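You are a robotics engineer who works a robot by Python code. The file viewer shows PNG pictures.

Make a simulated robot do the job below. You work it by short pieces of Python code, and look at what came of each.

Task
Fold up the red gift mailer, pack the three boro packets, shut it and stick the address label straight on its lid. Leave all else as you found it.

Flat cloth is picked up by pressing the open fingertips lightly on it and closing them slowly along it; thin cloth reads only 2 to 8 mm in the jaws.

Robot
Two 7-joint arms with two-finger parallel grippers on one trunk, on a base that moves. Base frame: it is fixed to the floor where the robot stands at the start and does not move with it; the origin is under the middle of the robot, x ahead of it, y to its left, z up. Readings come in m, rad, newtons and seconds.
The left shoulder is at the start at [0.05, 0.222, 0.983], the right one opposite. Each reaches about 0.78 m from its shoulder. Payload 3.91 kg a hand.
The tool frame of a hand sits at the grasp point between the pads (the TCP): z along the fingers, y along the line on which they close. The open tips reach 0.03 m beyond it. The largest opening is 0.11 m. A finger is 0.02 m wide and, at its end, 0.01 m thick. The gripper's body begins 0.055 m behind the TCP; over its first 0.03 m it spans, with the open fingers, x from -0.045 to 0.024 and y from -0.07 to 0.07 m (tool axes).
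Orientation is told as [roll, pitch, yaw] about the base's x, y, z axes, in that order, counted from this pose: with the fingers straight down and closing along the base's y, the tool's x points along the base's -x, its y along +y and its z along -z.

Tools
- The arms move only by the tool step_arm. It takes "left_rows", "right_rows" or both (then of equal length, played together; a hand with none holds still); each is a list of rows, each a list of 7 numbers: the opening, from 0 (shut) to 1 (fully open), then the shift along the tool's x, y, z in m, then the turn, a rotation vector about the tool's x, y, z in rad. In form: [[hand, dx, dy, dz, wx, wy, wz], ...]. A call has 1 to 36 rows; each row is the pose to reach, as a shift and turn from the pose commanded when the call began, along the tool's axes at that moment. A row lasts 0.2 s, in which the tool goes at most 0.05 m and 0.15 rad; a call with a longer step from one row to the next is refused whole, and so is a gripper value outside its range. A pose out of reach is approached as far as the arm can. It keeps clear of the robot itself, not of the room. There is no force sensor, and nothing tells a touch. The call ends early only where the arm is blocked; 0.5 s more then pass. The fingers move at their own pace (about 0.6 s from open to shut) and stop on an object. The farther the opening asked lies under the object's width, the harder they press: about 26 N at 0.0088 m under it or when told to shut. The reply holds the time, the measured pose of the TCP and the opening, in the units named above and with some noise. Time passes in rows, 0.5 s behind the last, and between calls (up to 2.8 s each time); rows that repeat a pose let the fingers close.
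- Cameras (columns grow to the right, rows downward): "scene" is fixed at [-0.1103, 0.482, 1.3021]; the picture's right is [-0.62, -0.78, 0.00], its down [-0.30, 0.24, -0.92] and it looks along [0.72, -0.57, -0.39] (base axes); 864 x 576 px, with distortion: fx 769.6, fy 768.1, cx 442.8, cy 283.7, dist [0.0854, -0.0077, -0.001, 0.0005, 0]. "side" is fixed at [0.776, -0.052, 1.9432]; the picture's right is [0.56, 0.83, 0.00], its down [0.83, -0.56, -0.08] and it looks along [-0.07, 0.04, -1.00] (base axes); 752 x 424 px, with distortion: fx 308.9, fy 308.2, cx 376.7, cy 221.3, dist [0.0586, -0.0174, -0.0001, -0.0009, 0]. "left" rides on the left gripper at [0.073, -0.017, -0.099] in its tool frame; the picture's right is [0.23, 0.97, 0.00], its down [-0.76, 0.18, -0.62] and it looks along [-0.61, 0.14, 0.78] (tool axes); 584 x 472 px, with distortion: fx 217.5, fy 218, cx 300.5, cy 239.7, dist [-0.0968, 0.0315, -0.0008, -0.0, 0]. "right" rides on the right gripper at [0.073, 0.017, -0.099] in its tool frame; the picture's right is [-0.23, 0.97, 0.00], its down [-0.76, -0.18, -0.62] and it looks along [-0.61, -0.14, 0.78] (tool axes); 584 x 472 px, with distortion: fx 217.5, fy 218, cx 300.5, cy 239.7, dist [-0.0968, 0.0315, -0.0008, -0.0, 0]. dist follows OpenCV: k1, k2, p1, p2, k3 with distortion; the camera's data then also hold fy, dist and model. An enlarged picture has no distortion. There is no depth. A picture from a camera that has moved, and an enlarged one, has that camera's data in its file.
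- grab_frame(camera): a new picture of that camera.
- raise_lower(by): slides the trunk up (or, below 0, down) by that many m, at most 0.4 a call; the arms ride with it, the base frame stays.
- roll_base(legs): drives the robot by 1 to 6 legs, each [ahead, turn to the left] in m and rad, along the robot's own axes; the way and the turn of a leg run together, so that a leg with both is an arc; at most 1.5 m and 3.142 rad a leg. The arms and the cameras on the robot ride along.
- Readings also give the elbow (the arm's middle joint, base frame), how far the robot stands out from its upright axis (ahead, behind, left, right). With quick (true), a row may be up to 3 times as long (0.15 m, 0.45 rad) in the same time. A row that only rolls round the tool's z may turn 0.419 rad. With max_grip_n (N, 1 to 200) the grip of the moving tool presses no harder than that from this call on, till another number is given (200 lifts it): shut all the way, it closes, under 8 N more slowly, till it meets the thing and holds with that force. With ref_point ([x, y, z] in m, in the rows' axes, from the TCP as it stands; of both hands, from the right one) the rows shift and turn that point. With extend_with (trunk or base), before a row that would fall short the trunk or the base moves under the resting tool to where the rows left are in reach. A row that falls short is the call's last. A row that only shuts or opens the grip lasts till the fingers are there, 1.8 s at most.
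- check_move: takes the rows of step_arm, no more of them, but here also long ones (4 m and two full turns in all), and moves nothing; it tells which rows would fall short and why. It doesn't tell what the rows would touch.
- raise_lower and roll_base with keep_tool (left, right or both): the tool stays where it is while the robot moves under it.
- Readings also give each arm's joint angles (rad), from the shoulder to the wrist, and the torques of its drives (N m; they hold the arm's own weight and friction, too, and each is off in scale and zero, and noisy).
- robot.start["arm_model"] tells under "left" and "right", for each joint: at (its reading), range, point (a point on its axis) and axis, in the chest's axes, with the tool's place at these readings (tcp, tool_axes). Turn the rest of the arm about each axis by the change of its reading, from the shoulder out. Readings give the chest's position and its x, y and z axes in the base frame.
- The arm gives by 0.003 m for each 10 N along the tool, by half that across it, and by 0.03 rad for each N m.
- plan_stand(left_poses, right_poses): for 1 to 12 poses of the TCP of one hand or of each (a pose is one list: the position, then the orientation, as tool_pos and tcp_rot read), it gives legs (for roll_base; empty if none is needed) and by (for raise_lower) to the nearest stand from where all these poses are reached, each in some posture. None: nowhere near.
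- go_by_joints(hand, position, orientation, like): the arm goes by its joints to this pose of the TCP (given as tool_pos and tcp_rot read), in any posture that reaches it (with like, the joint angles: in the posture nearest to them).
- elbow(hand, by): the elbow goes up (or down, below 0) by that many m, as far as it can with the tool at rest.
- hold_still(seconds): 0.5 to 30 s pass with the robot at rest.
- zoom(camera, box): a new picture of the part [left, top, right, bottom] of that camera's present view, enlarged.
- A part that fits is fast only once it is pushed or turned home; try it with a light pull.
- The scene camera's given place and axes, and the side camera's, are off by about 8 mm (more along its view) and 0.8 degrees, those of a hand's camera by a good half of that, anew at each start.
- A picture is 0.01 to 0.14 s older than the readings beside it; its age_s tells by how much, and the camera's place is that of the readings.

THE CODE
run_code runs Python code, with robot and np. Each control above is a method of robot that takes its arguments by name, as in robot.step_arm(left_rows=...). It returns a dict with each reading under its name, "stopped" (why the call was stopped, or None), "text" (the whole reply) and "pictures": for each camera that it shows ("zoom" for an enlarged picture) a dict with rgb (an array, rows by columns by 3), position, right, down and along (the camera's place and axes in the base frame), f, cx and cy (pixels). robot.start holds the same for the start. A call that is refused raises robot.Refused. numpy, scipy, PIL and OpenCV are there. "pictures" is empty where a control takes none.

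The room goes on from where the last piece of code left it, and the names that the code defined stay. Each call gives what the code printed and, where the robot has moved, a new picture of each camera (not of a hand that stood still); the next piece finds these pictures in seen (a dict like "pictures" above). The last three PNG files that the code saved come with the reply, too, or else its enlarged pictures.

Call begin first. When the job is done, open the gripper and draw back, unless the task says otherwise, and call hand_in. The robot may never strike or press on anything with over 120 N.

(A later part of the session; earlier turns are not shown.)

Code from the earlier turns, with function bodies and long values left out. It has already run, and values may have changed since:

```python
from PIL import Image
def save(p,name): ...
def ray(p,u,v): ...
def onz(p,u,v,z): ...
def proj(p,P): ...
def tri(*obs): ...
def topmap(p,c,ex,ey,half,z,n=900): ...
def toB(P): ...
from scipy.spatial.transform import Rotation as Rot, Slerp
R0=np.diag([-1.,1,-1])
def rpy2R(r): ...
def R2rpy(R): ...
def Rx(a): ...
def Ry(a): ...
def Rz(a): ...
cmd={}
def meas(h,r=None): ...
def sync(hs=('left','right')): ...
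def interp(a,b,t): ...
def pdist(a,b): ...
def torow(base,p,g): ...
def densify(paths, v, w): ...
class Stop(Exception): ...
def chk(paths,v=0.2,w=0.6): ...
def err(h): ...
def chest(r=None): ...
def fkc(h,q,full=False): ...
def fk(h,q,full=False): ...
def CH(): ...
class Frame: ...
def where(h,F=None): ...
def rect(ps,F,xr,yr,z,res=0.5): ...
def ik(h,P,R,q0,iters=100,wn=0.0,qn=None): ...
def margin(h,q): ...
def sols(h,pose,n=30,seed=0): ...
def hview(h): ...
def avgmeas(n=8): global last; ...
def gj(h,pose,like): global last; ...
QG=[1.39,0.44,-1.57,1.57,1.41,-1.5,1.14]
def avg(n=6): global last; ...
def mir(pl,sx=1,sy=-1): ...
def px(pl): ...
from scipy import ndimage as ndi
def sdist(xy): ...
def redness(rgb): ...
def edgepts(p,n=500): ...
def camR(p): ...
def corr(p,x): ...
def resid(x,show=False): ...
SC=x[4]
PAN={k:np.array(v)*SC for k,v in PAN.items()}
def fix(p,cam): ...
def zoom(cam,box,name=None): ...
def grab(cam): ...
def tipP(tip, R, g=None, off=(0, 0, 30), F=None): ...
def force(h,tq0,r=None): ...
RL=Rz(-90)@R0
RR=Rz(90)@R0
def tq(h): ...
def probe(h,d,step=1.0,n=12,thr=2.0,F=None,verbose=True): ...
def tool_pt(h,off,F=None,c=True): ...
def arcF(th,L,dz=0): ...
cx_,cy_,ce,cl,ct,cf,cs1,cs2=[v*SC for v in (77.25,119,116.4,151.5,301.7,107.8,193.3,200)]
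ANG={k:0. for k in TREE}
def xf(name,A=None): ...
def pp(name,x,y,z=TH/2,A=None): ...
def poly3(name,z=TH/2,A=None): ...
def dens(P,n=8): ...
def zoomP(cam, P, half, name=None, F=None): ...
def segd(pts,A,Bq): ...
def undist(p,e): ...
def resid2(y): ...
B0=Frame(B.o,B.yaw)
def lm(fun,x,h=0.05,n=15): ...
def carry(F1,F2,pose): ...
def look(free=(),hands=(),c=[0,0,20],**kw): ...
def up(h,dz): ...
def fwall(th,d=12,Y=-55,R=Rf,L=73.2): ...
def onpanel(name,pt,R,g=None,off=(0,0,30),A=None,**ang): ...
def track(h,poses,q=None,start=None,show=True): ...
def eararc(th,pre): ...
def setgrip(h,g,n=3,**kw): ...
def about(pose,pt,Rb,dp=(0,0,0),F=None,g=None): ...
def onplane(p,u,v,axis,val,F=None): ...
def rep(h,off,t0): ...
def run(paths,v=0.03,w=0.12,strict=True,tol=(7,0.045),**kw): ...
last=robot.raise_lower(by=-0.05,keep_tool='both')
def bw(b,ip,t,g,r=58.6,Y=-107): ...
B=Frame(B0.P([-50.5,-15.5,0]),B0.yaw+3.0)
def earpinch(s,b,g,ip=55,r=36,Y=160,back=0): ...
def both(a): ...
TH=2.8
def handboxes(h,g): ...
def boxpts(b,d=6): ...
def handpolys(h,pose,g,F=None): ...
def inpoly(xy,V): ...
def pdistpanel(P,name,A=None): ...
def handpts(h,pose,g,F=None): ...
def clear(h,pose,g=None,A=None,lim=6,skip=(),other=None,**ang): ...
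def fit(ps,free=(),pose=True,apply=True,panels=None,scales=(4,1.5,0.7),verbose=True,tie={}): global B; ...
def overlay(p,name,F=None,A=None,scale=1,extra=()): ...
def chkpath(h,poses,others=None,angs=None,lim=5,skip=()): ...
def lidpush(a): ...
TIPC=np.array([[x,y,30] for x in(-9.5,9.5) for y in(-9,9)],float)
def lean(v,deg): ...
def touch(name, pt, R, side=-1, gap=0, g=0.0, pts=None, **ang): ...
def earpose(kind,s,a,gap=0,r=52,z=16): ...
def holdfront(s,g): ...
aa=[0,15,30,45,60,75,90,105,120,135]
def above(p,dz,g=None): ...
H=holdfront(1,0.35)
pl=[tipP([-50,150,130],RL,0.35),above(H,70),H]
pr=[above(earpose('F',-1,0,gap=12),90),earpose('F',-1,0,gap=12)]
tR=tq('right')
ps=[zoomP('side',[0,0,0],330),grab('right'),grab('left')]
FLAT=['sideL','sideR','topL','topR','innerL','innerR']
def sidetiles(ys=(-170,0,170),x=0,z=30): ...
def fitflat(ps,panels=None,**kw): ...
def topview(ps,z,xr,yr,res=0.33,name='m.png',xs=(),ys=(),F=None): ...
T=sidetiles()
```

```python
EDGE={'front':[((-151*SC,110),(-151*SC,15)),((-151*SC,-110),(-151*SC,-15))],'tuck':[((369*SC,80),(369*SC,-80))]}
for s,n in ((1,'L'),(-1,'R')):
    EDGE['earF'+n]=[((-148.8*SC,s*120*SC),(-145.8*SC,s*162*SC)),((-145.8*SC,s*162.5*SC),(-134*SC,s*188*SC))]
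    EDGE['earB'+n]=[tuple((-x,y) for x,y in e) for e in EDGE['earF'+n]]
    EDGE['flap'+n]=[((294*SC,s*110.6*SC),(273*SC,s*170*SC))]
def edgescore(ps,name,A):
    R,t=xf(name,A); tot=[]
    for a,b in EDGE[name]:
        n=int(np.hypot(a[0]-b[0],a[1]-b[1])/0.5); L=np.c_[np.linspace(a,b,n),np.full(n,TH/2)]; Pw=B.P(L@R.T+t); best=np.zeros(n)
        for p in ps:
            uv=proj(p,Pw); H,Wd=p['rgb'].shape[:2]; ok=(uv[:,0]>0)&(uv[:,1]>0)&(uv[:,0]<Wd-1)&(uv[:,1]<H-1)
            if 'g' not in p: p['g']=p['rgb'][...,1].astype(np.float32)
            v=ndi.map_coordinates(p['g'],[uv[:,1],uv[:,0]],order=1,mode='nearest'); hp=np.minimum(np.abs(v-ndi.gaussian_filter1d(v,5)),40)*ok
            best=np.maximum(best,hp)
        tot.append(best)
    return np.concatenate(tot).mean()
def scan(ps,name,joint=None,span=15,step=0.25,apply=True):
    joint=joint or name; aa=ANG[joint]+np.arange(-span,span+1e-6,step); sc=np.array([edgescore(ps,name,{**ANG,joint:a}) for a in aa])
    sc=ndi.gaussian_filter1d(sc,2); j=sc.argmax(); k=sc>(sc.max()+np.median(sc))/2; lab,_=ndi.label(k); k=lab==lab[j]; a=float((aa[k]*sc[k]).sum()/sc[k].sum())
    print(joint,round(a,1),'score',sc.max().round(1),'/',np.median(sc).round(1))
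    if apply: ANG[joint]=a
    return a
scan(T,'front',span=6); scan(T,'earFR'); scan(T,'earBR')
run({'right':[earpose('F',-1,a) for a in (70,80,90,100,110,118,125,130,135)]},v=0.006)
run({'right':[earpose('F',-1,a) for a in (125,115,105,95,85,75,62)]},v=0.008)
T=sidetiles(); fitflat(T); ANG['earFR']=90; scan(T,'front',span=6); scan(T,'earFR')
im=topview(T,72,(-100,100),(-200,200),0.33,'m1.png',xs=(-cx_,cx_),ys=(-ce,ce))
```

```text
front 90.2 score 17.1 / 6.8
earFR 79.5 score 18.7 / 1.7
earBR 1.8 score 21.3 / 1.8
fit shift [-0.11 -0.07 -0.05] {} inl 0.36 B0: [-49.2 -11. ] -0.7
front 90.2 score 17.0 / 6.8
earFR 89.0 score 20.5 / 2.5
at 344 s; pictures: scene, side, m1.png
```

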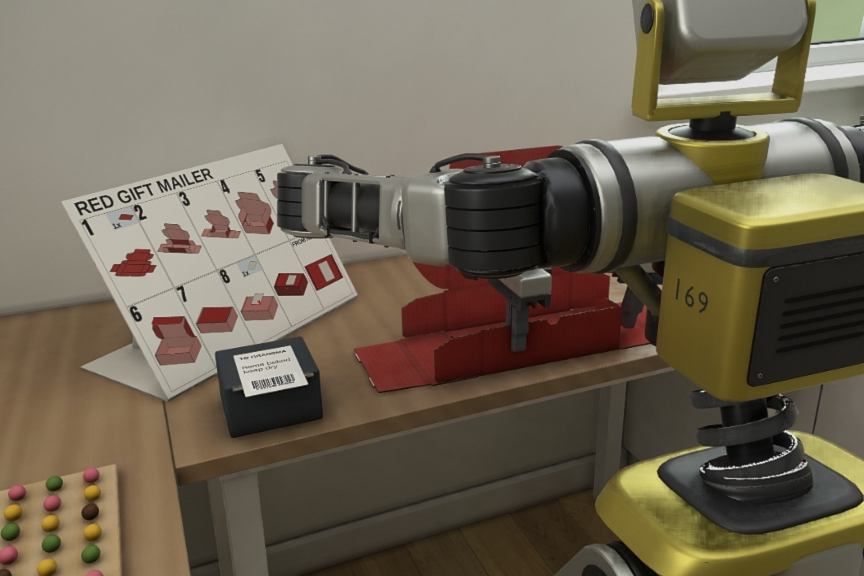

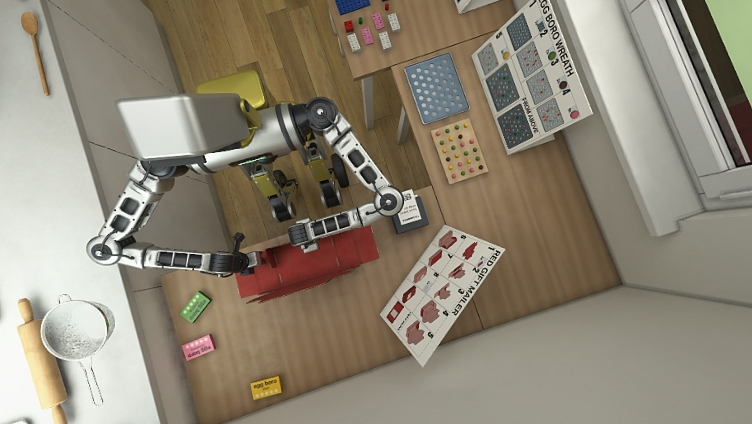

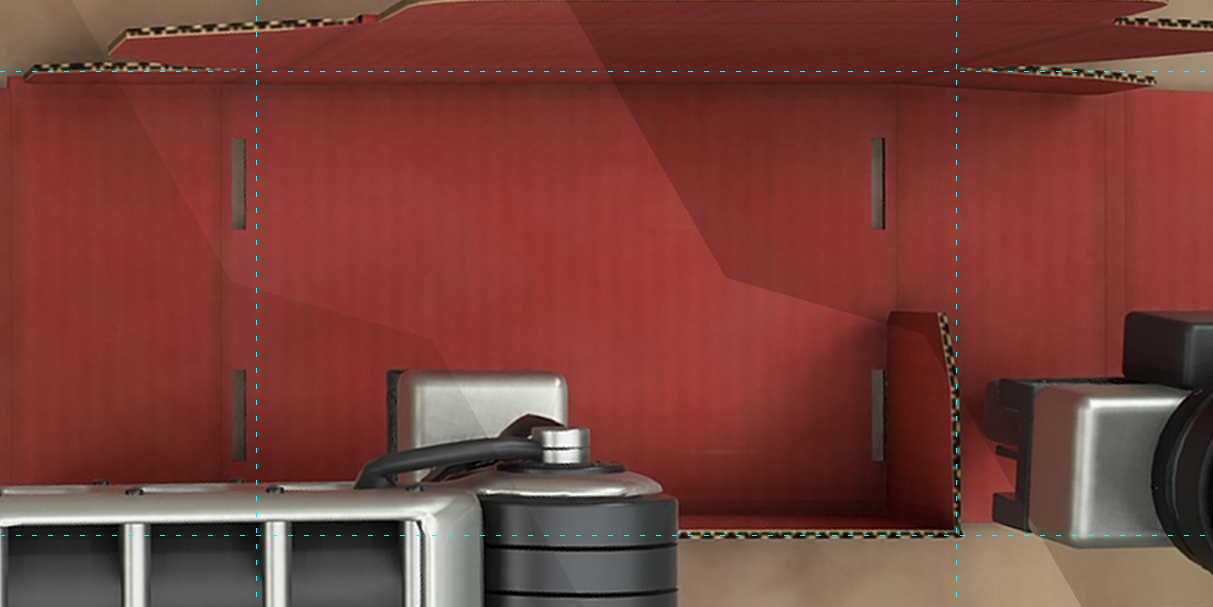

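```python
aB=[0,10,20,30,40,50,60,70,80,90,100,110,118,125,130]
S0_=earpose('B',-1,0,gap=14)
pr=[tipP([-30,-215,40],Rx(25)@R0,0.0),tipP([40,-235,40],Rx(40)@R0,0.0),tipP([104,-230,45],Rx(47)@R0,0.0),S0_]
chkpath('right',pr,cmd['left'])
for a in aB[3:]+[136]:
    c=[e for e in clear('right',earpose('B',-1,a),lim=6,other=cmd['left'],earBR=a) if e[1]!='earBR']
    if c: print(a,c)
t=chk({'right':pr+[earpose('B',-1,a) for a in aB]}); print(t)
if 'every' in t:
    run({'right':pr},v=0.02)
    run({'right':[earpose('B',-1,a) for a in aB]},v=0.006)
    p=grab('right'); overlay(p,'z1.png',A={**ANG,'earBR':127},scale=1.5)
    run({'right':[earpose('B',-1,a) for a in (120,110,100,90,80,68)]+[tipP([10,-200,40],Ry(-15)@Rx(35)@R0)]},v=0.008)
    T=sidetiles(); fitflat(T); ANG['earBR']=85; scan(T,'earBL','back',span=6); scan(T,'earBR'); scan(T,'earFR')
    im=topview(T,72,(-100,100),(-200,200),0.33,'m1.png',xs=(-cx_,cx_),ys=(-ce,ce))
```

```text
40 [('tipm', 'sideR', 5.7)]
50 [('tipm', 'sideR', 5.9)]
100 [('finp', 'earFR', 5.5)]
110 [('finp', 'earFR', 5.7)]
every row is in reach
fit shift [0.15 0.23 0.12] {} inl 0.37 B0: [-49.  -10.8] -0.57
back 88.5 score 19.0 / 2.0
earBR 85.3 score 26.9 / 3.3
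earFR 88.9 score 25.8 / 3.0
at 359 s; pictures: scene, right, side, z1.png, m1.png
```

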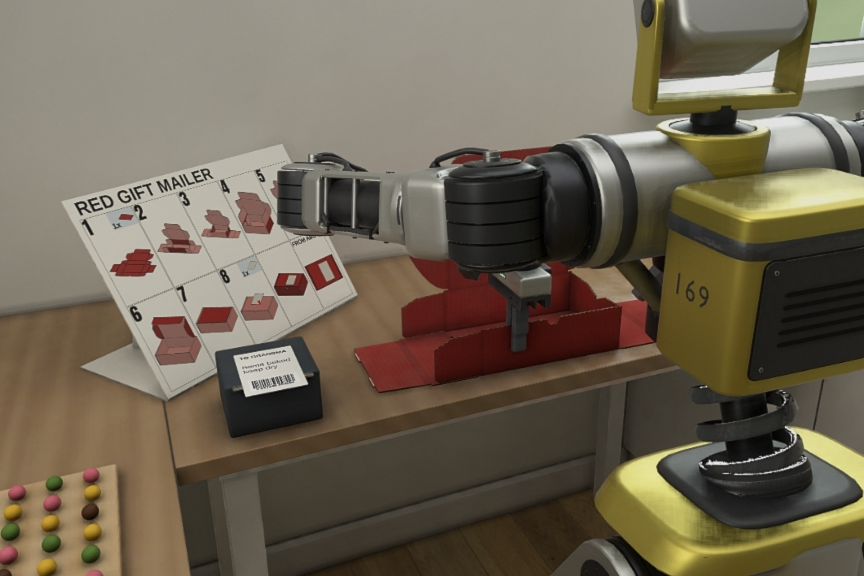

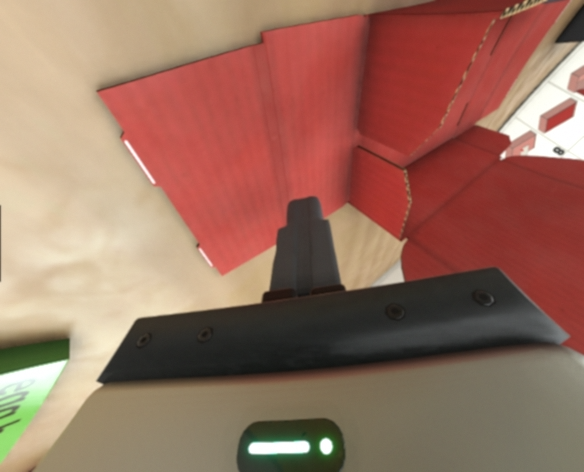

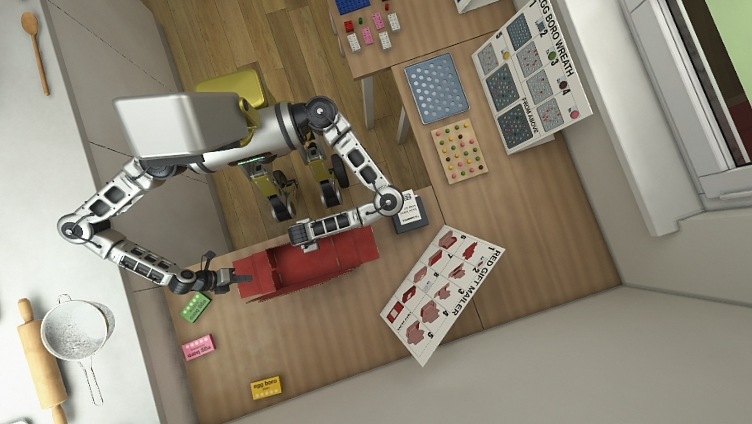

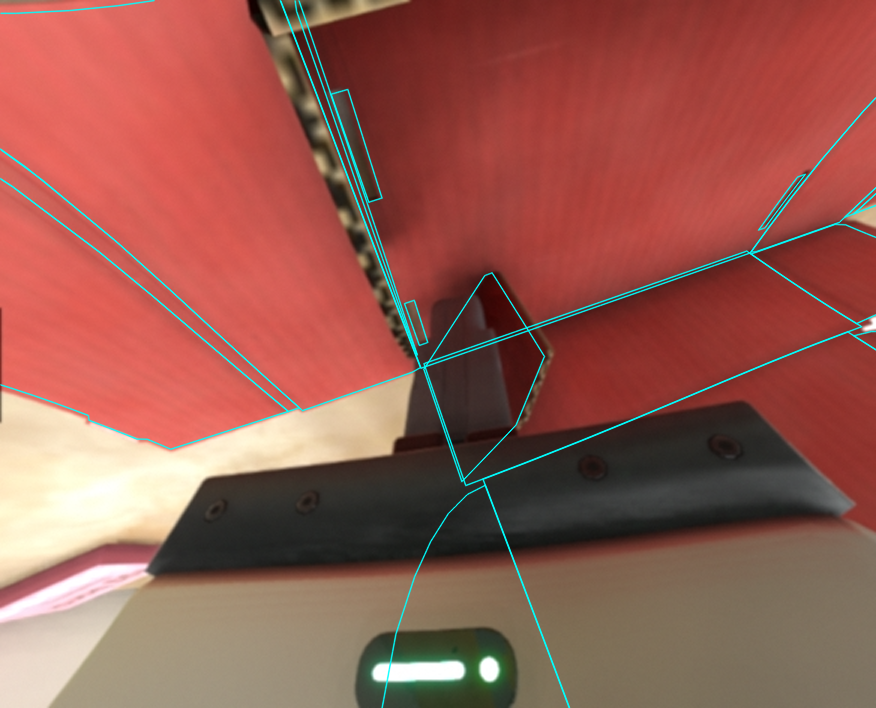

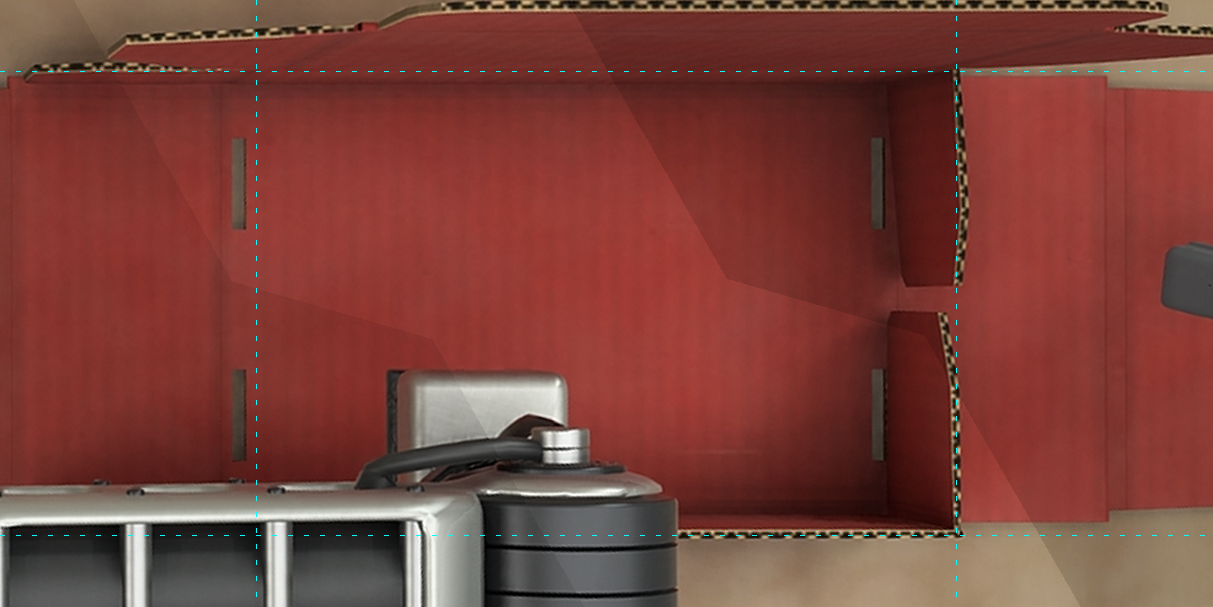

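```python
ANG['back']=89.5
run({'right':[earpose('B',-1,68)]},v=0.012)
run({'right':[earpose('B',-1,a) for a in (80,90,100,110,118,125,130,134.5)]},v=0.006)
run({'right':[earpose('B',-1,a) for a in (120,110,100,90,80,68)]+[tipP([10,-200,40],Ry(-15)@Rx(35)@R0)]},v=0.008)
T=sidetiles(); fitflat(T); scan(T,'earBR')
setgrip('left',0.35)
run({'left':[up('left',70),tipP([-90,160,115],Rz(-45)@R0,0.0),above(earpose('F',1,0,gap=12),90)]},v=0.025)
T=sidetiles(); fitflat(T); scan(T,'front',span=6)
H=holdfront(-1,0.35)
pr=[tipP([-30,-200,120],Rz(30)@Rx(15)@R0,0.35),tipP([-70,-110,120],RR,0.35),above(H,70),H]
chkpath('right',pr,cmd['left']); run({'right':pr},v=0.02); setgrip('right',0.0); print(last['right_width'])
chkpath('left',[earpose('F',1,0,gap=12)],cmd['right'])
run({'left':[earpose('F',1,0,gap=12)]},v=0.02)
T=sidetiles(); fitflat(T)
run({'left':[earpose('F',1,a) for a in (0,10,20,30,40,50,60,70,80,90,100,110,118,125,132)]},v=0.006)
run({'left':[earpose('F',1,a) for a in (125,115,105,95,85,75,62)]+[tipP([-30,215,40],Rx(-25)@R0,0.0)]},v=0.008)
T=sidetiles(); fitflat(T); ANG['earFL']=87; scan(T,'earFL')
im=topview(T,72,(-100,100),(-200,200),0.33,'m1.png',xs=(-cx_,cx_),ys=(-ce,ce))
```

```text
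fit shift [ 0.01 -0.04 -0.03] {} inl 0.36 B0: [-49.  -10.8] -0.6
earBR 93.2 score 27.7 / 1.9
fit shift [-0.1  -0.01  0.02] {} inl 0.37 B0: [-49.1 -10.8] -0.58
front 90.4 score 26.7 / 1.1
0.0027
fit shift [ 1.17 -0.06 -0.11] {} inl 0.33 B0: [-48.  -10.9] -0.69
fit shift [-0.07 -0.07  0.  ] {} inl 0.27 B0: [-48. -11.] -0.68
earFL 87.4 score 27.7 / 3.5
at 394 s; pictures: scene, right, left, side, m1.png
```

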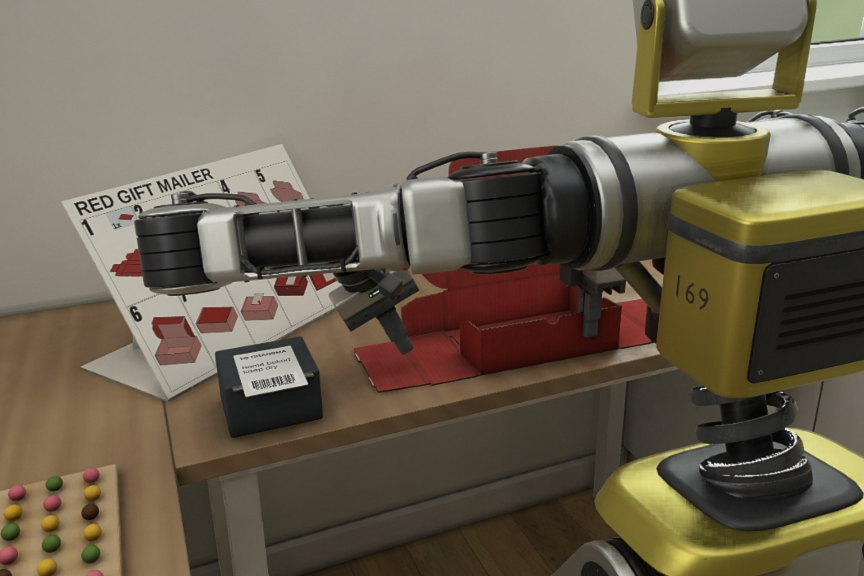

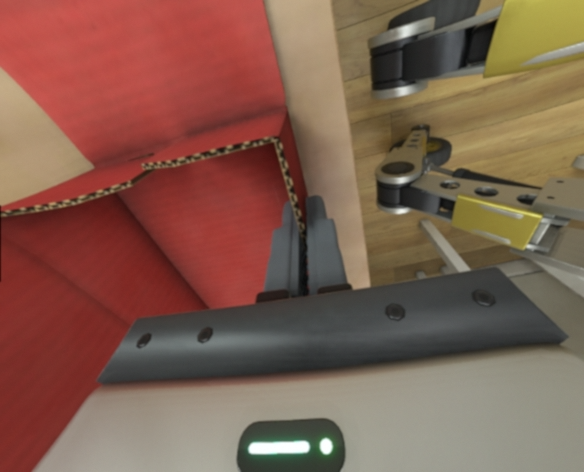

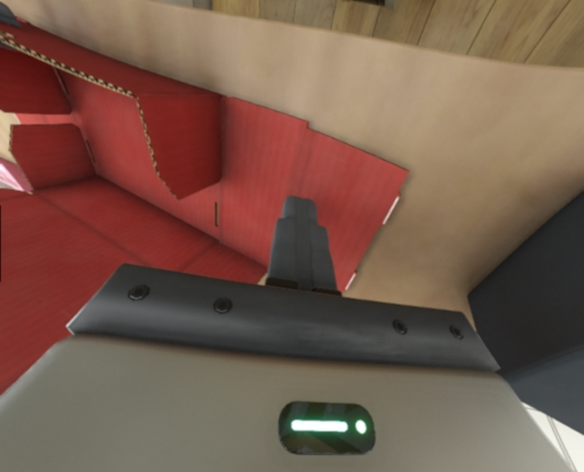

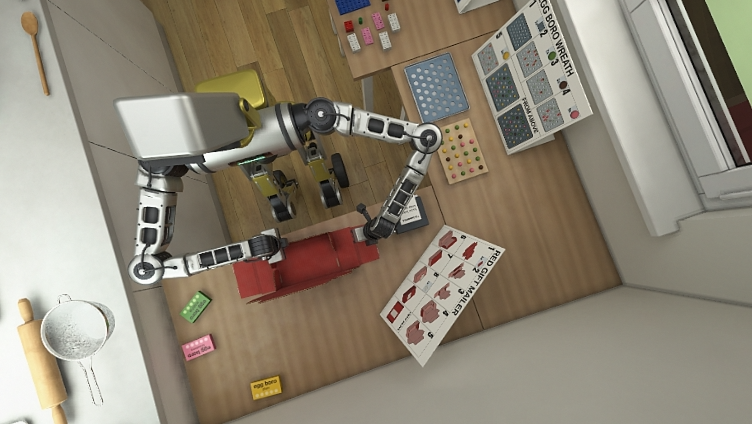

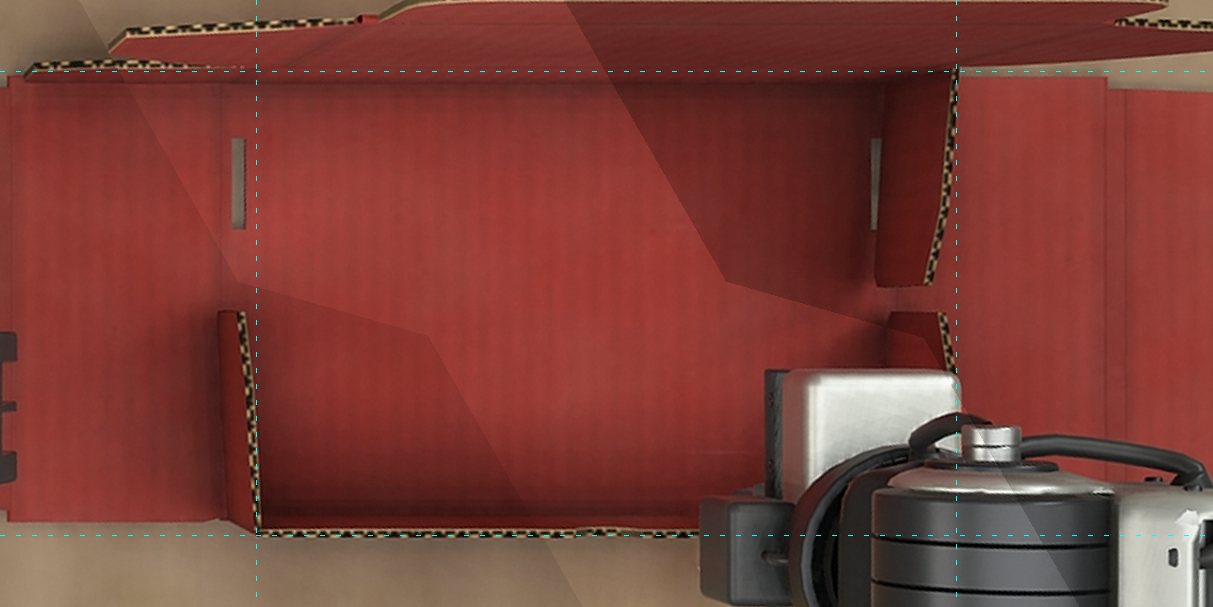

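```python
pl=[tipP([40,235,40],Rx(-40)@R0,0.0),tipP([104,228,45],Rx(-47)@R0,0.0),earpose('B',1,0,gap=14)]
chkpath('left',pl,cmd['right'])
aB=[0,10,20,30,40,50,60,70,80,90,100,110,118,125,132]
for a in aB[1:]:
    c=[e for e in clear('left',earpose('B',1,a),lim=4,other=cmd['right'],earBL=a) if e[1]!='earBL']
    if c: print(a,c)
t=chk({'left':pl+[earpose('B',1,a) for a in aB]}); print(t)
if 'every' in t:
    run({'left':pl},v=0.02)
    run({'left':[earpose('B',1,a) for a in aB]},v=0.006)
    run({'left':[earpose('B',1,a) for a in (120,110,100,90,80,68)]+[tipP([10,215,40],Ry(-15)@Rx(-35)@R0)]},v=0.008)
    T=sidetiles(); fitflat(T); ANG['earBL']=87; scan(T,'earBL'); scan(T,'earFL'); scan(T,'earBR')
    im=topview(T,72,(-100,100),(-200,200),0.33,'m1.png',xs=(-cx_,cx_),ys=(-ce,ce))
```

```text
0 {('body', 'dispenser'): 13.2}
every row is in reach
fit shift [ 0.38 -0.46 -0.2 ] {} inl 0.28 B0: [-47.7 -11.4] -0.88
earBL 85.8 score 27.8 / 3.0
earFL 87.2 score 26.9 / 3.6
earBR 93.5 score 27.9 / 3.3
at 409 s; pictures: scene, left, side, m1.png
```

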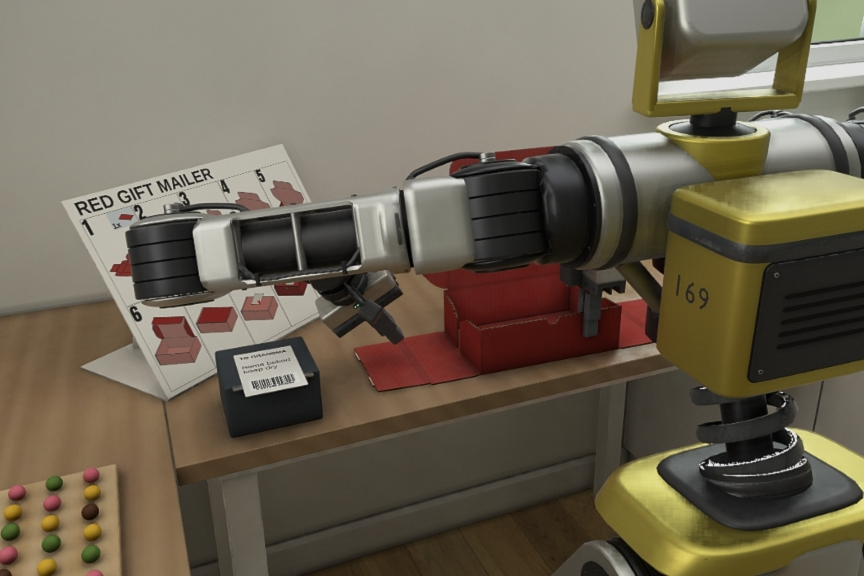

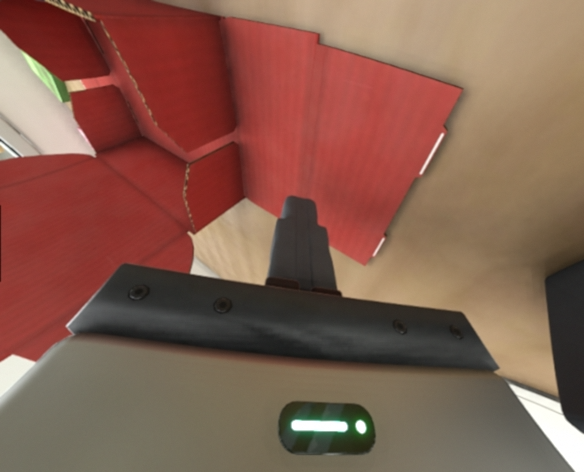

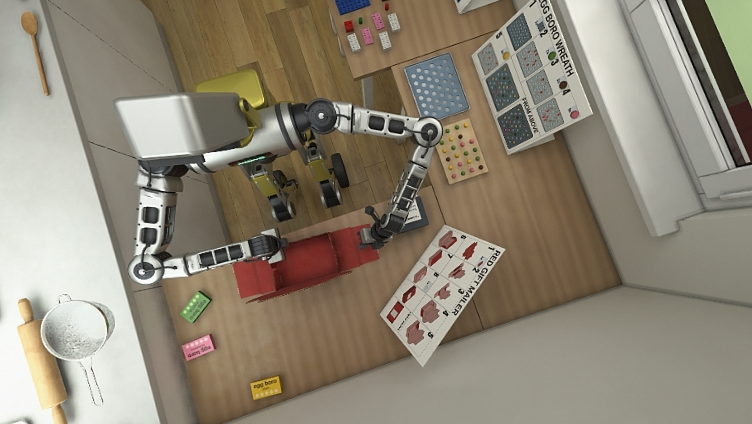

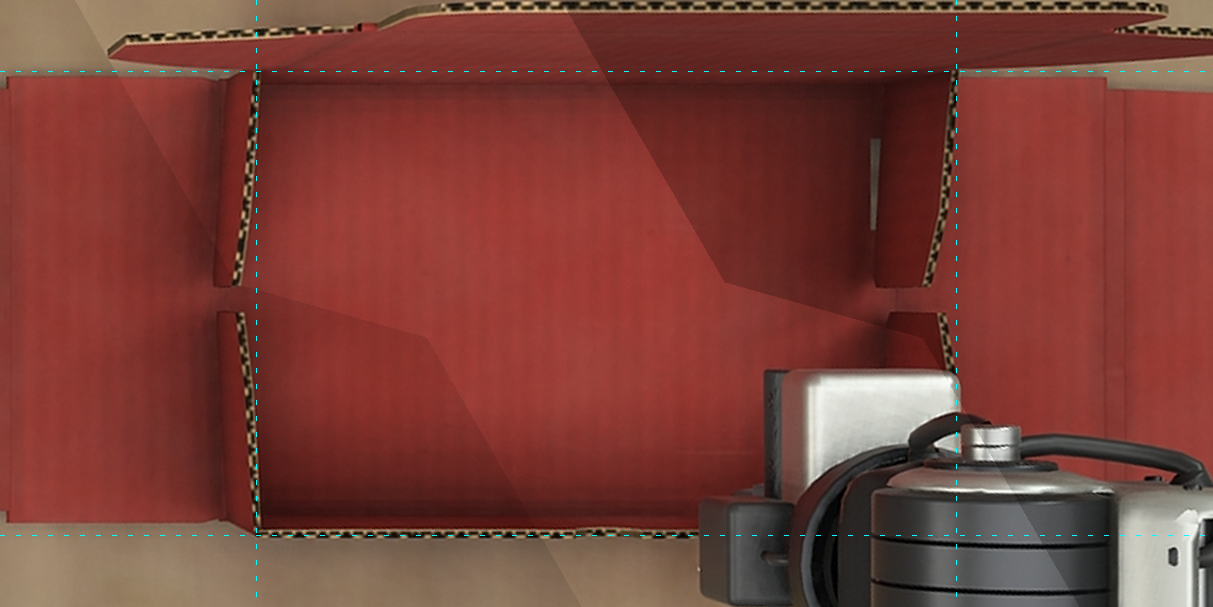

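```python
run({'left':[earpose('B',1,68)]},v=0.012)
run({'left':[earpose('B',1,a) for a in (80,90,100,110,118,125,130,133.5)]},v=0.006)
run({'left':[earpose('B',1,a) for a in (120,110,100,90,80,68)]+[tipP([0,170,25],Rx(-20)@R0),earpose('F',1,62)]},v=0.008)
run({'left':[earpose('F',1,a) for a in (70,80,90,100,110,118,125,130,133)]},v=0.006)
run({'left':[earpose('F',1,a) for a in (125,115,105,95,85,75,62)]+[tipP([0,230,50],Rx(-20)@R0,0.0)]},v=0.008)
T=sidetiles(); fitflat(T); scan(T,'earBL'); scan(T,'earFL'); scan(T,'earBR'); scan(T,'front',span=6)
im=topview(T,72,(-100,100),(-200,200),0.33,'m1.png',xs=(-cx_,cx_),ys=(-ce,ce))
```

```text
fit shift [-0.19  0.46  0.17] {} inl 0.26 B0: [-47.8 -11. ] -0.71
earBL 91.6 score 29.8 / 3.3
earFL 92.7 score 28.2 / 3.5
earBR 93.1 score 27.9 / 3.5
front 90.3 score 17.5 / 3.3
at 428 s; pictures: scene, left, side, m1.png
```

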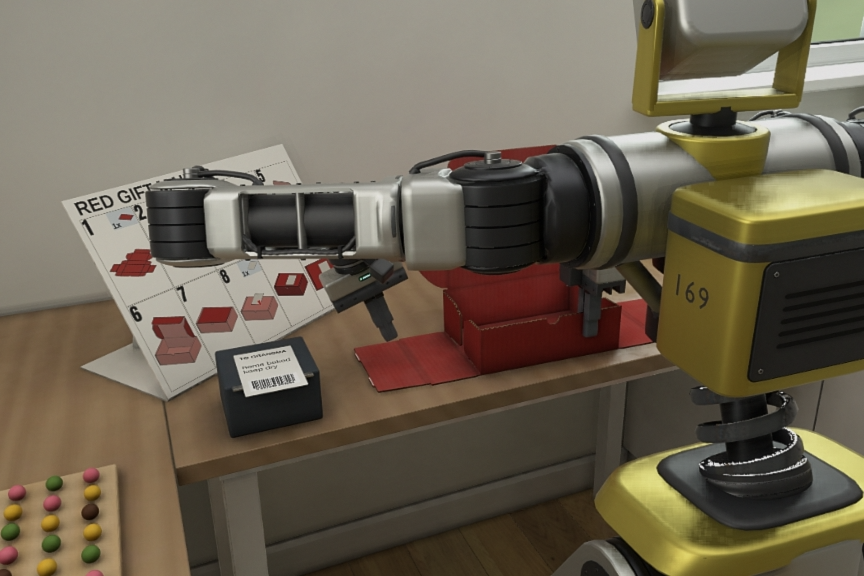

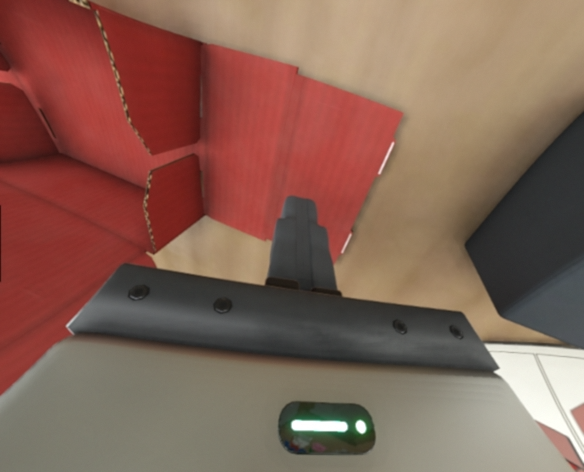

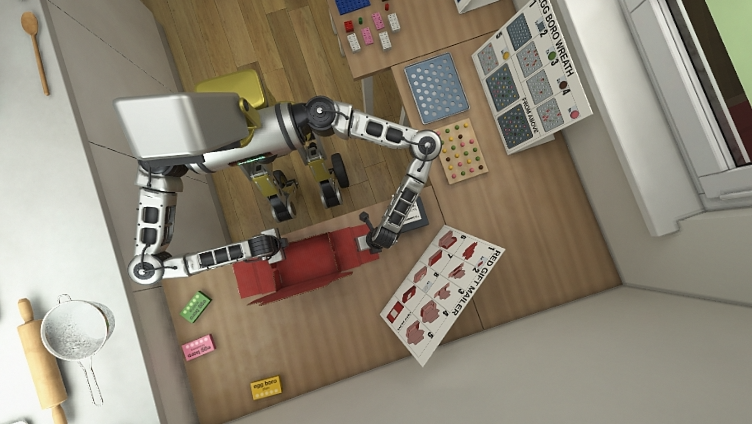

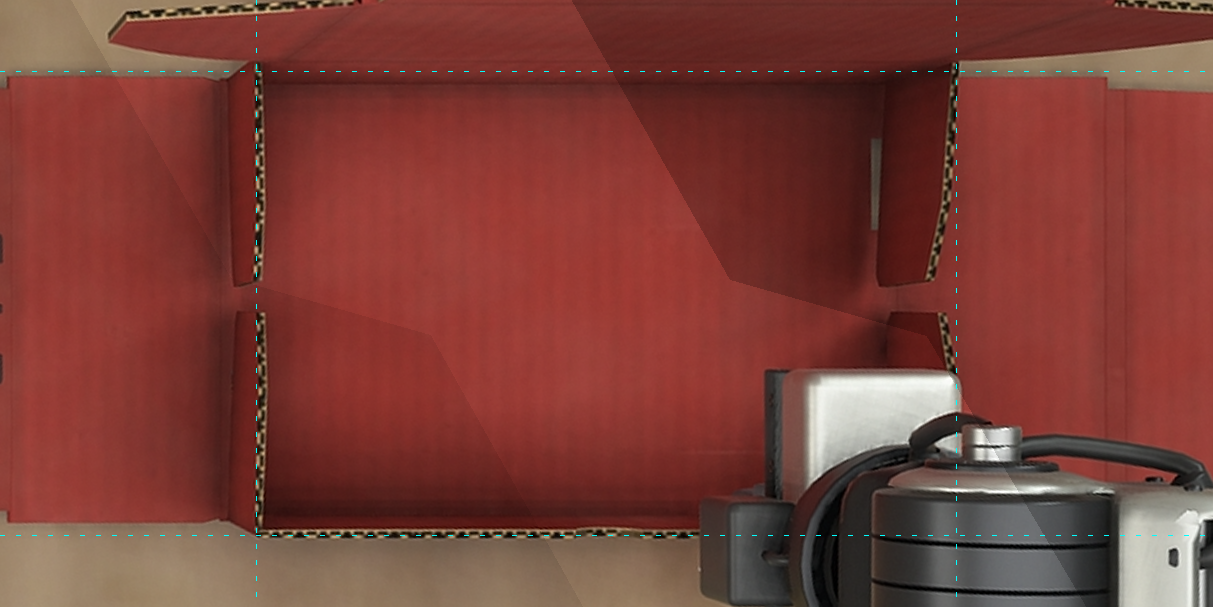

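```python
ANG['back']=88.0
Td=[zoomP('side',[-60,420,70],130)]
topview(Td,70,(-220,0),(310,500),0.25,'m0.png',F=B0,xs=(-170,-45),ys=(345,470))
def nm(s): return 'L' if s>0 else 'R'
def sideA(s,ts,tt): return {'side'+nm(s):ts,'top'+nm(s):tt/2,'inner'+nm(s):tt/2}
FP=np.concatenate([boxpts(b,2.0) for k,b in handboxes('left',0).items() if k[:3] in('tip','fin')]); FP[:,1]*=0.93
def poke(name,pt,R,gap=0,side=-1,edge=None,**ang):
    # closed fingers against a panel face; 'edge' (tool point) is brought over flat point pt, then backed off along the normal until just clear
    A=dict(ANG); A.update(ang); Rp,tp=xf(name,A); n=Rp[:,2]*side; c=Rp@np.array([pt[0],pt[1],0 if side<0 else TH])+tp
    if edge is None:
        d=(TIPC-[0,0,30])@R.T@n; wt=np.exp(-(d-d.min())/1.5); edge=(TIPC*wt[:,None]).sum(0)/wt.sum()
    P=(FP-edge)@R.T+c; L=(P-tp)@Rp; ins=inpoly(L[:,:2],PAN[name]); h=(P[ins]-c)@n
    return tipP(c+n*(gap-h.min()),R,0.0,edge)
def roll1(s,ts,tt,X=20,gap=0):
    phi=ts+tt; tilt=np.interp(phi,[0,60,120,170,215],[45,45,15,0,-6]); a=np.interp(phi,[0,100,170,215],[57,55,46,42])
    return poke('inner'+nm(s),[X,s*(cs2+a)],Rx(-s*tilt)@R0,gap,**sideA(s,ts,tt))
CF=[(6,8),(12,11),(20,15),(32,22),(45,28),(58,32),(70,35),(80,38),(88,42),(90,55),(90,70),(90,85),(90,100),(88,113),(86,125)]
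Bsave=B; B=Frame(Bsave.P([0,-30,0]),Bsave.yaw); Hn=holdfront(-1,0.0)
for ts,tt in CF:
    P=roll1(1,ts,tt); print(ts,tt,B.inv(P[0]+P[1][:,2]*0.03).round(0),clear('left',P,lim=5,other=Hn,**sideA(1,ts,tt)))
B=Bsave
```

```text
6 8 [ 20. 262.   7.] [('tipm', 'innerL', 0.0), ('body', 'dispenser', 0.0), ('flange', 'dispenser', 5.6)]
12 11 [ 20. 258.  26.] [('tipm', 'innerL', -0.2), ('body', 'dispenser', 0.0)]
20 15 [ 20. 248.  52.] [('tipm', 'innerL', -0.8), ('body', 'dispenser', 15.7)]
32 22 [ 20. 226.  83.] [('tipm', 'innerL', -0.7)]
45 28 [ 20. 198. 106.] [('tipm', 'innerL', -0.7)]
58 32 [ 20. 168. 121.] [('tipm', 'innerL', -0.6)]
70 35 [ 20. 139. 127.] [('tipm', 'innerL', -0.6)]
80 38 [ 20. 115. 125.] [('tipm', 'innerL', -0.5)]
88 42 [ 20.  96. 120.] [('tipm', 'innerL', -0.4)]
90 55 [ 20.  84. 109.] [('tipp', 'innerL', 4.3), ('tipm', 'innerL', -0.3)]
90 70 [20. 79. 98.] [('tipp', 'innerL', 2.7), ('tipm', 'innerL', -0.2)]
90 85 [20. 73. 86.] [('tipp', 'innerL', 0.9), ('tipm', 'innerL', -0.1)]
90 100 [20. 63. 73.] [('tipp', 'innerL', -0.1), ('tipm', 'innerL', 1.2), ('otherhand', 23.3)]
88 113 [20. 66. 64.] [('tipp', 'innerL', -0.2), ('tipm', 'innerL', 2.7), ('otherhand', 19.7)]
86 125 [20. 72. 57.] [('tipp', 'innerL', -0.3), ('tipm', 'innerL', 4.0), ('otherhand', 19.0)]
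at 428 s; pictures: m0.png
```

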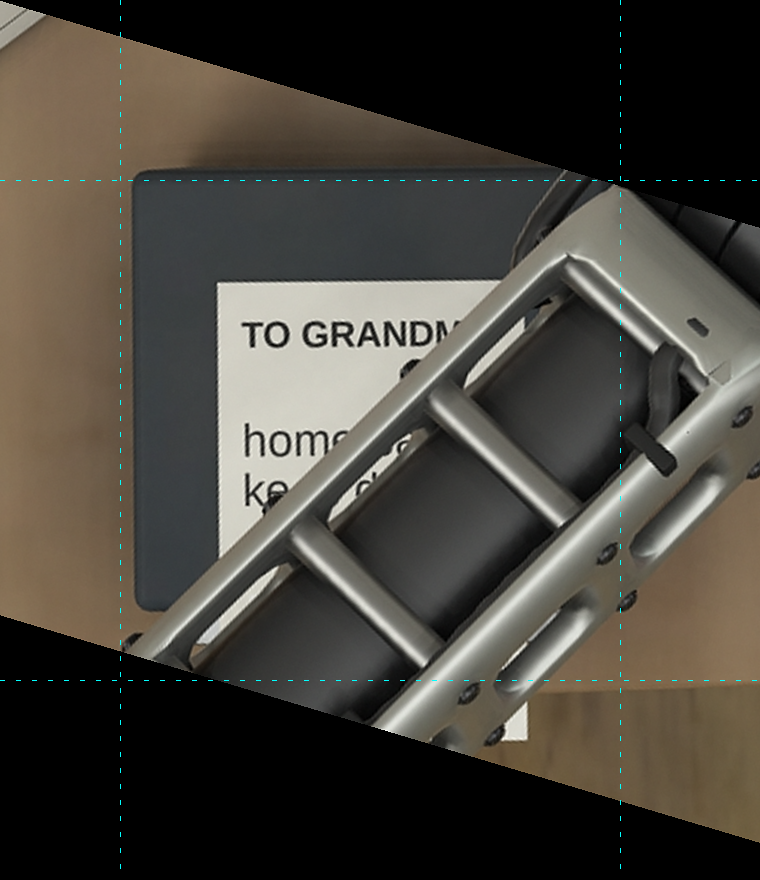

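```python
def holdfront(s,g,Y=85): return onpanel('front',[-112,s*Y,TH/2],Ry(-90)@(RL if s>0 else RR),g,front=90)
setgrip('right',0.25); run({'right':[holdfront(-1,0.25)]},v=0.01); setgrip('right',0.0)
run({'left':[tipP([0,270,70],Rx(-20)@R0,0.0)]})
Bn=Frame(B.P([15,-60,0]),B0.yaw)
H0=cmd['right']; Hn=carry(B,Bn,H0)
run({'right':[above(H0,15),above(Hn,42)]},v=0.007)
B=Bn
Xs=[35,35,32,26,20,14,10,10,10,10,10,10,10,10,10]
PL=[roll1(1,ts,tt,X) for (ts,tt),X in zip(CF,Xs)]
for (ts,tt),P in zip(CF,PL): print(ts,tt,[e for e in clear('left',P,lim=8,other=Hn,**sideA(1,ts,tt)) if e[1]!='innerL'])
print(tool_pt('left',(0,0,30)))
pre=[(PL[0][0]+B.R@[0,0.03,0.045],PL[0][1],0.0),(PL[0][0]+B.R@[0,0.028,0.002],PL[0][1],0.0),above(PL[0],2)]
chkpath('left',pre[:2]); print(chk({'left':pre+PL}))
p=zoomP('scene',[0,200,30],150,'z1.png')
```

```text
6 8 [('body', 'dispenser', 18.3)]
12 11 []
20 15 []
32 22 []
45 28 []
58 32 []
70 35 []
80 38 []
88 42 []
90 55 []
90 70 []
90 85 []
90 100 []
88 113 []
86 125 []
[-10.9038 330.1607  70.    ]
0 {('body', 'dispenser'): 18.6}
1 {('body', 'dispenser'): 17.4, ('flange', 'dispenser'): 9.4}
every row is in reach
at 435 s; pictures: scene, right, left, side, z1.png
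```

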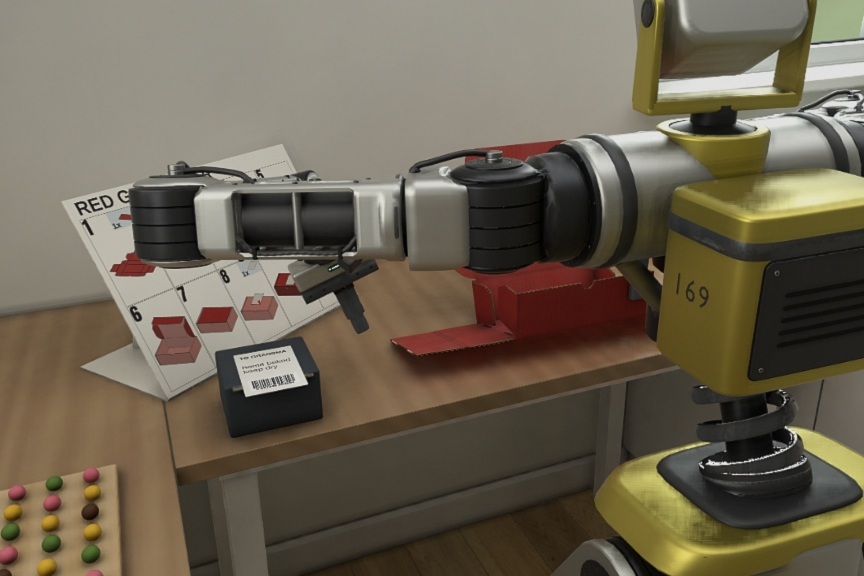

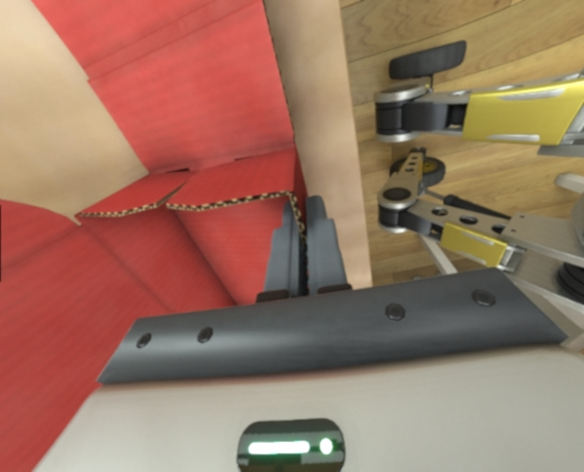

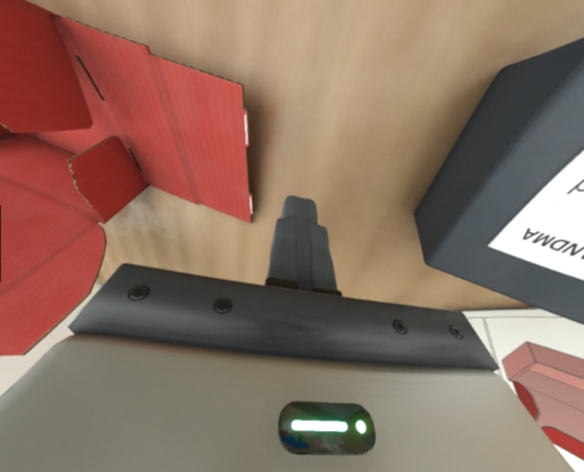

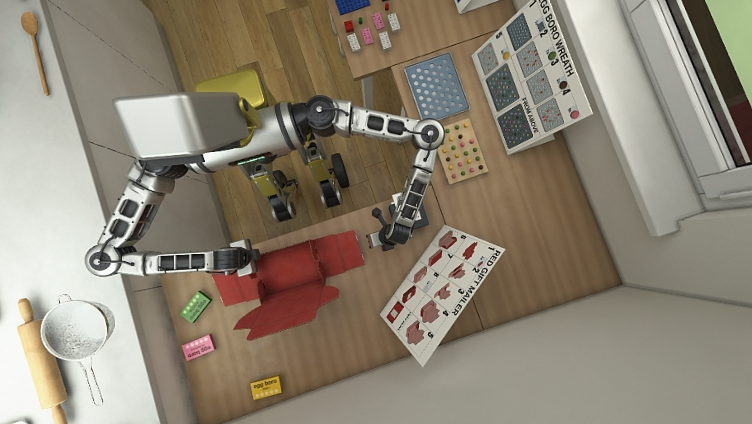

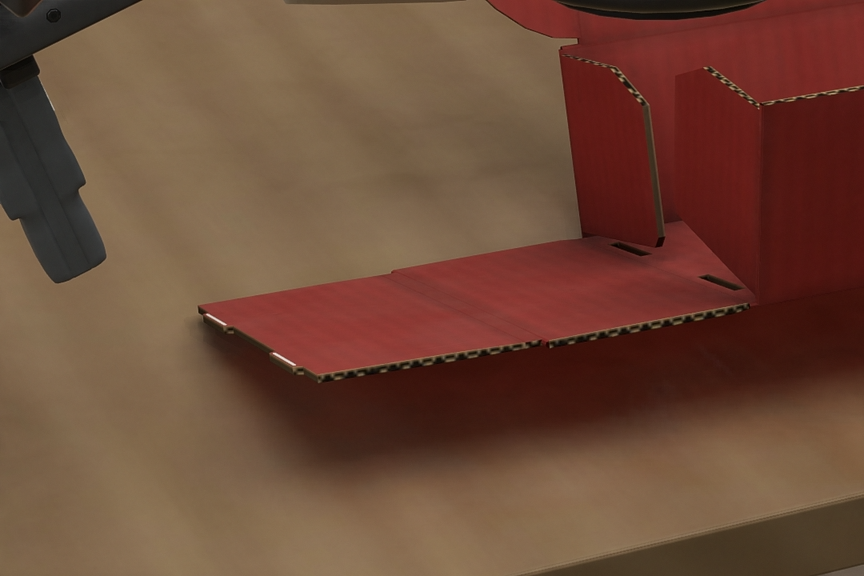

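```python
run({'right':[above(Hn,0.3)]},v=0.007)
setgrip('right',0.25)
T=sidetiles(); fit(T,panels=FLAT,scales=(5,2,0.7)); scan(T,'front',span=12); scan(T,'earBL','back',span=12); scan(T,'earFL'); scan(T,'earBR')
im=topview(T,72,(-110,110),(-200,200),0.33,'m1.png',xs=(-cx_,cx_),ys=(-ce,ce))
```

```text
fit shift [-0.1  -1.67 -0.14] {} inl 0.28 B0: [-33.7 -72.8] -0.14
front 89.5 score 19.8 / 2.6
back 93.4 score 30.5 / 21.9
earFL 92.6 score 26.7 / 3.5
earBR 92.5 score 25.7 / 3.5
at 437 s; pictures: scene, right, side, m1.png
```

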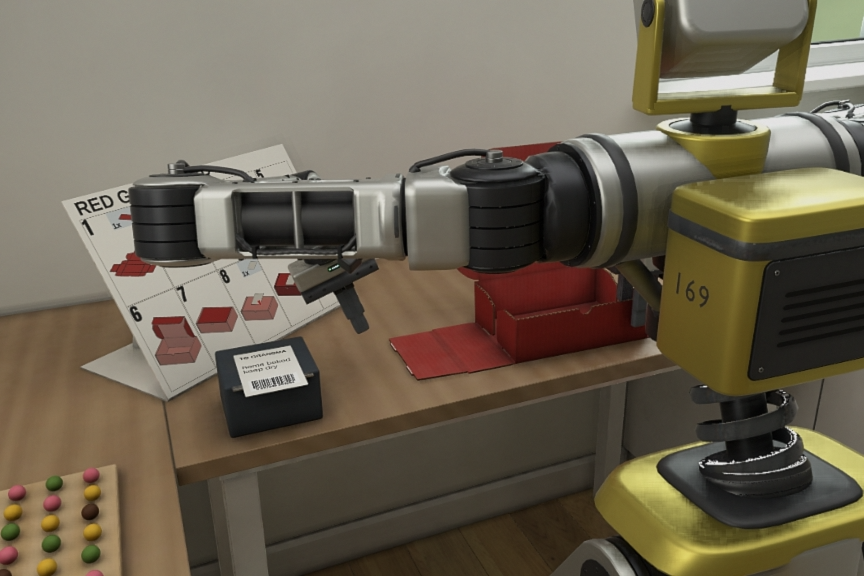

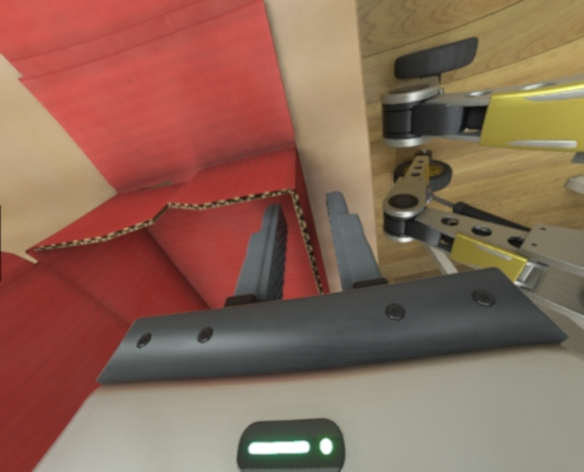

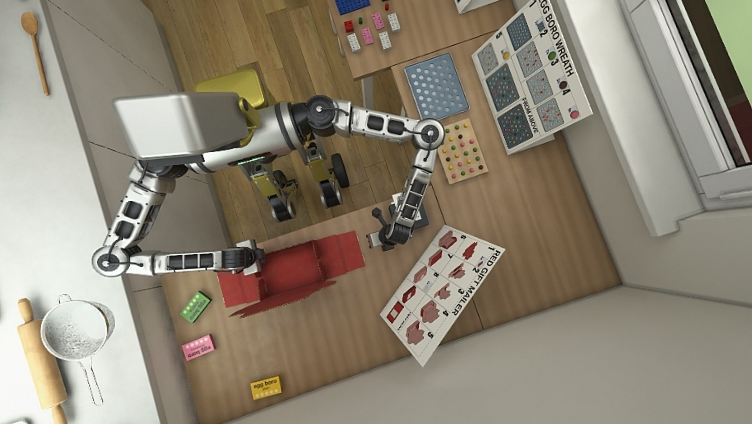

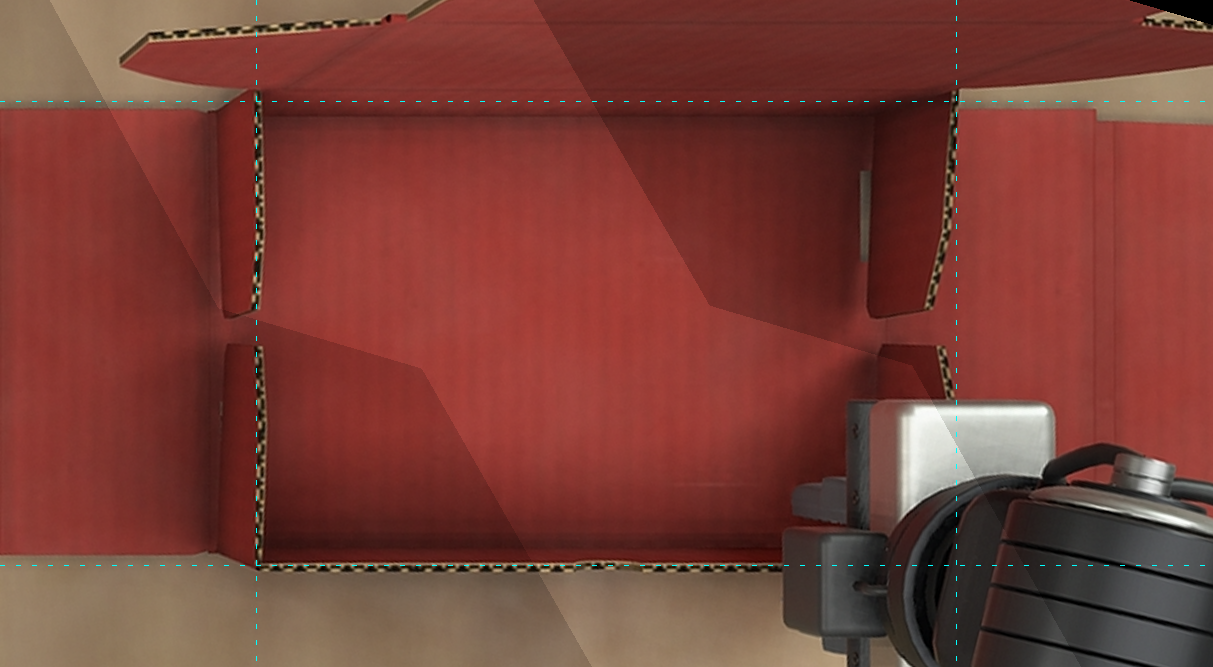

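```python
ANG.update(back=87.2,earBR=93)
run({'right':[holdfront(-1,0.25)]},v=0.005); setgrip('right',0.0); Hn=cmd['right']
run({'right':[about(Hn,[0,-cy_,0],Rx(6.5))]},v=0.004,w=0.02)
PL=[roll1(1,ts,tt,X) for (ts,tt),X in zip(CF,Xs)]
pre=[(PL[0][0]+B.R@[0,0.022,0.06],PL[0][1],0.0),(PL[0][0]+B.R@[0,0.018,0.008],PL[0][1],0.0),above(PL[0],3)]
chkpath('left',pre[:1])
run({'left':pre[:1]},v=0.015)
p=zoomP('scene',[0,220,30],150,'z1.png')
print(onplane(p,*proj(p,B.P([0,270,44]))[0],1,270))
im=overlay(p,'z1.png',extra=[np.array([[-71,269,44],[71,269,44]])]+handpolys('left',pre[1],0)[:12])
```

```text
[ -0.1456 270.      44.0166]
at 442 s; pictures: scene, right, left, side, z1.png
```

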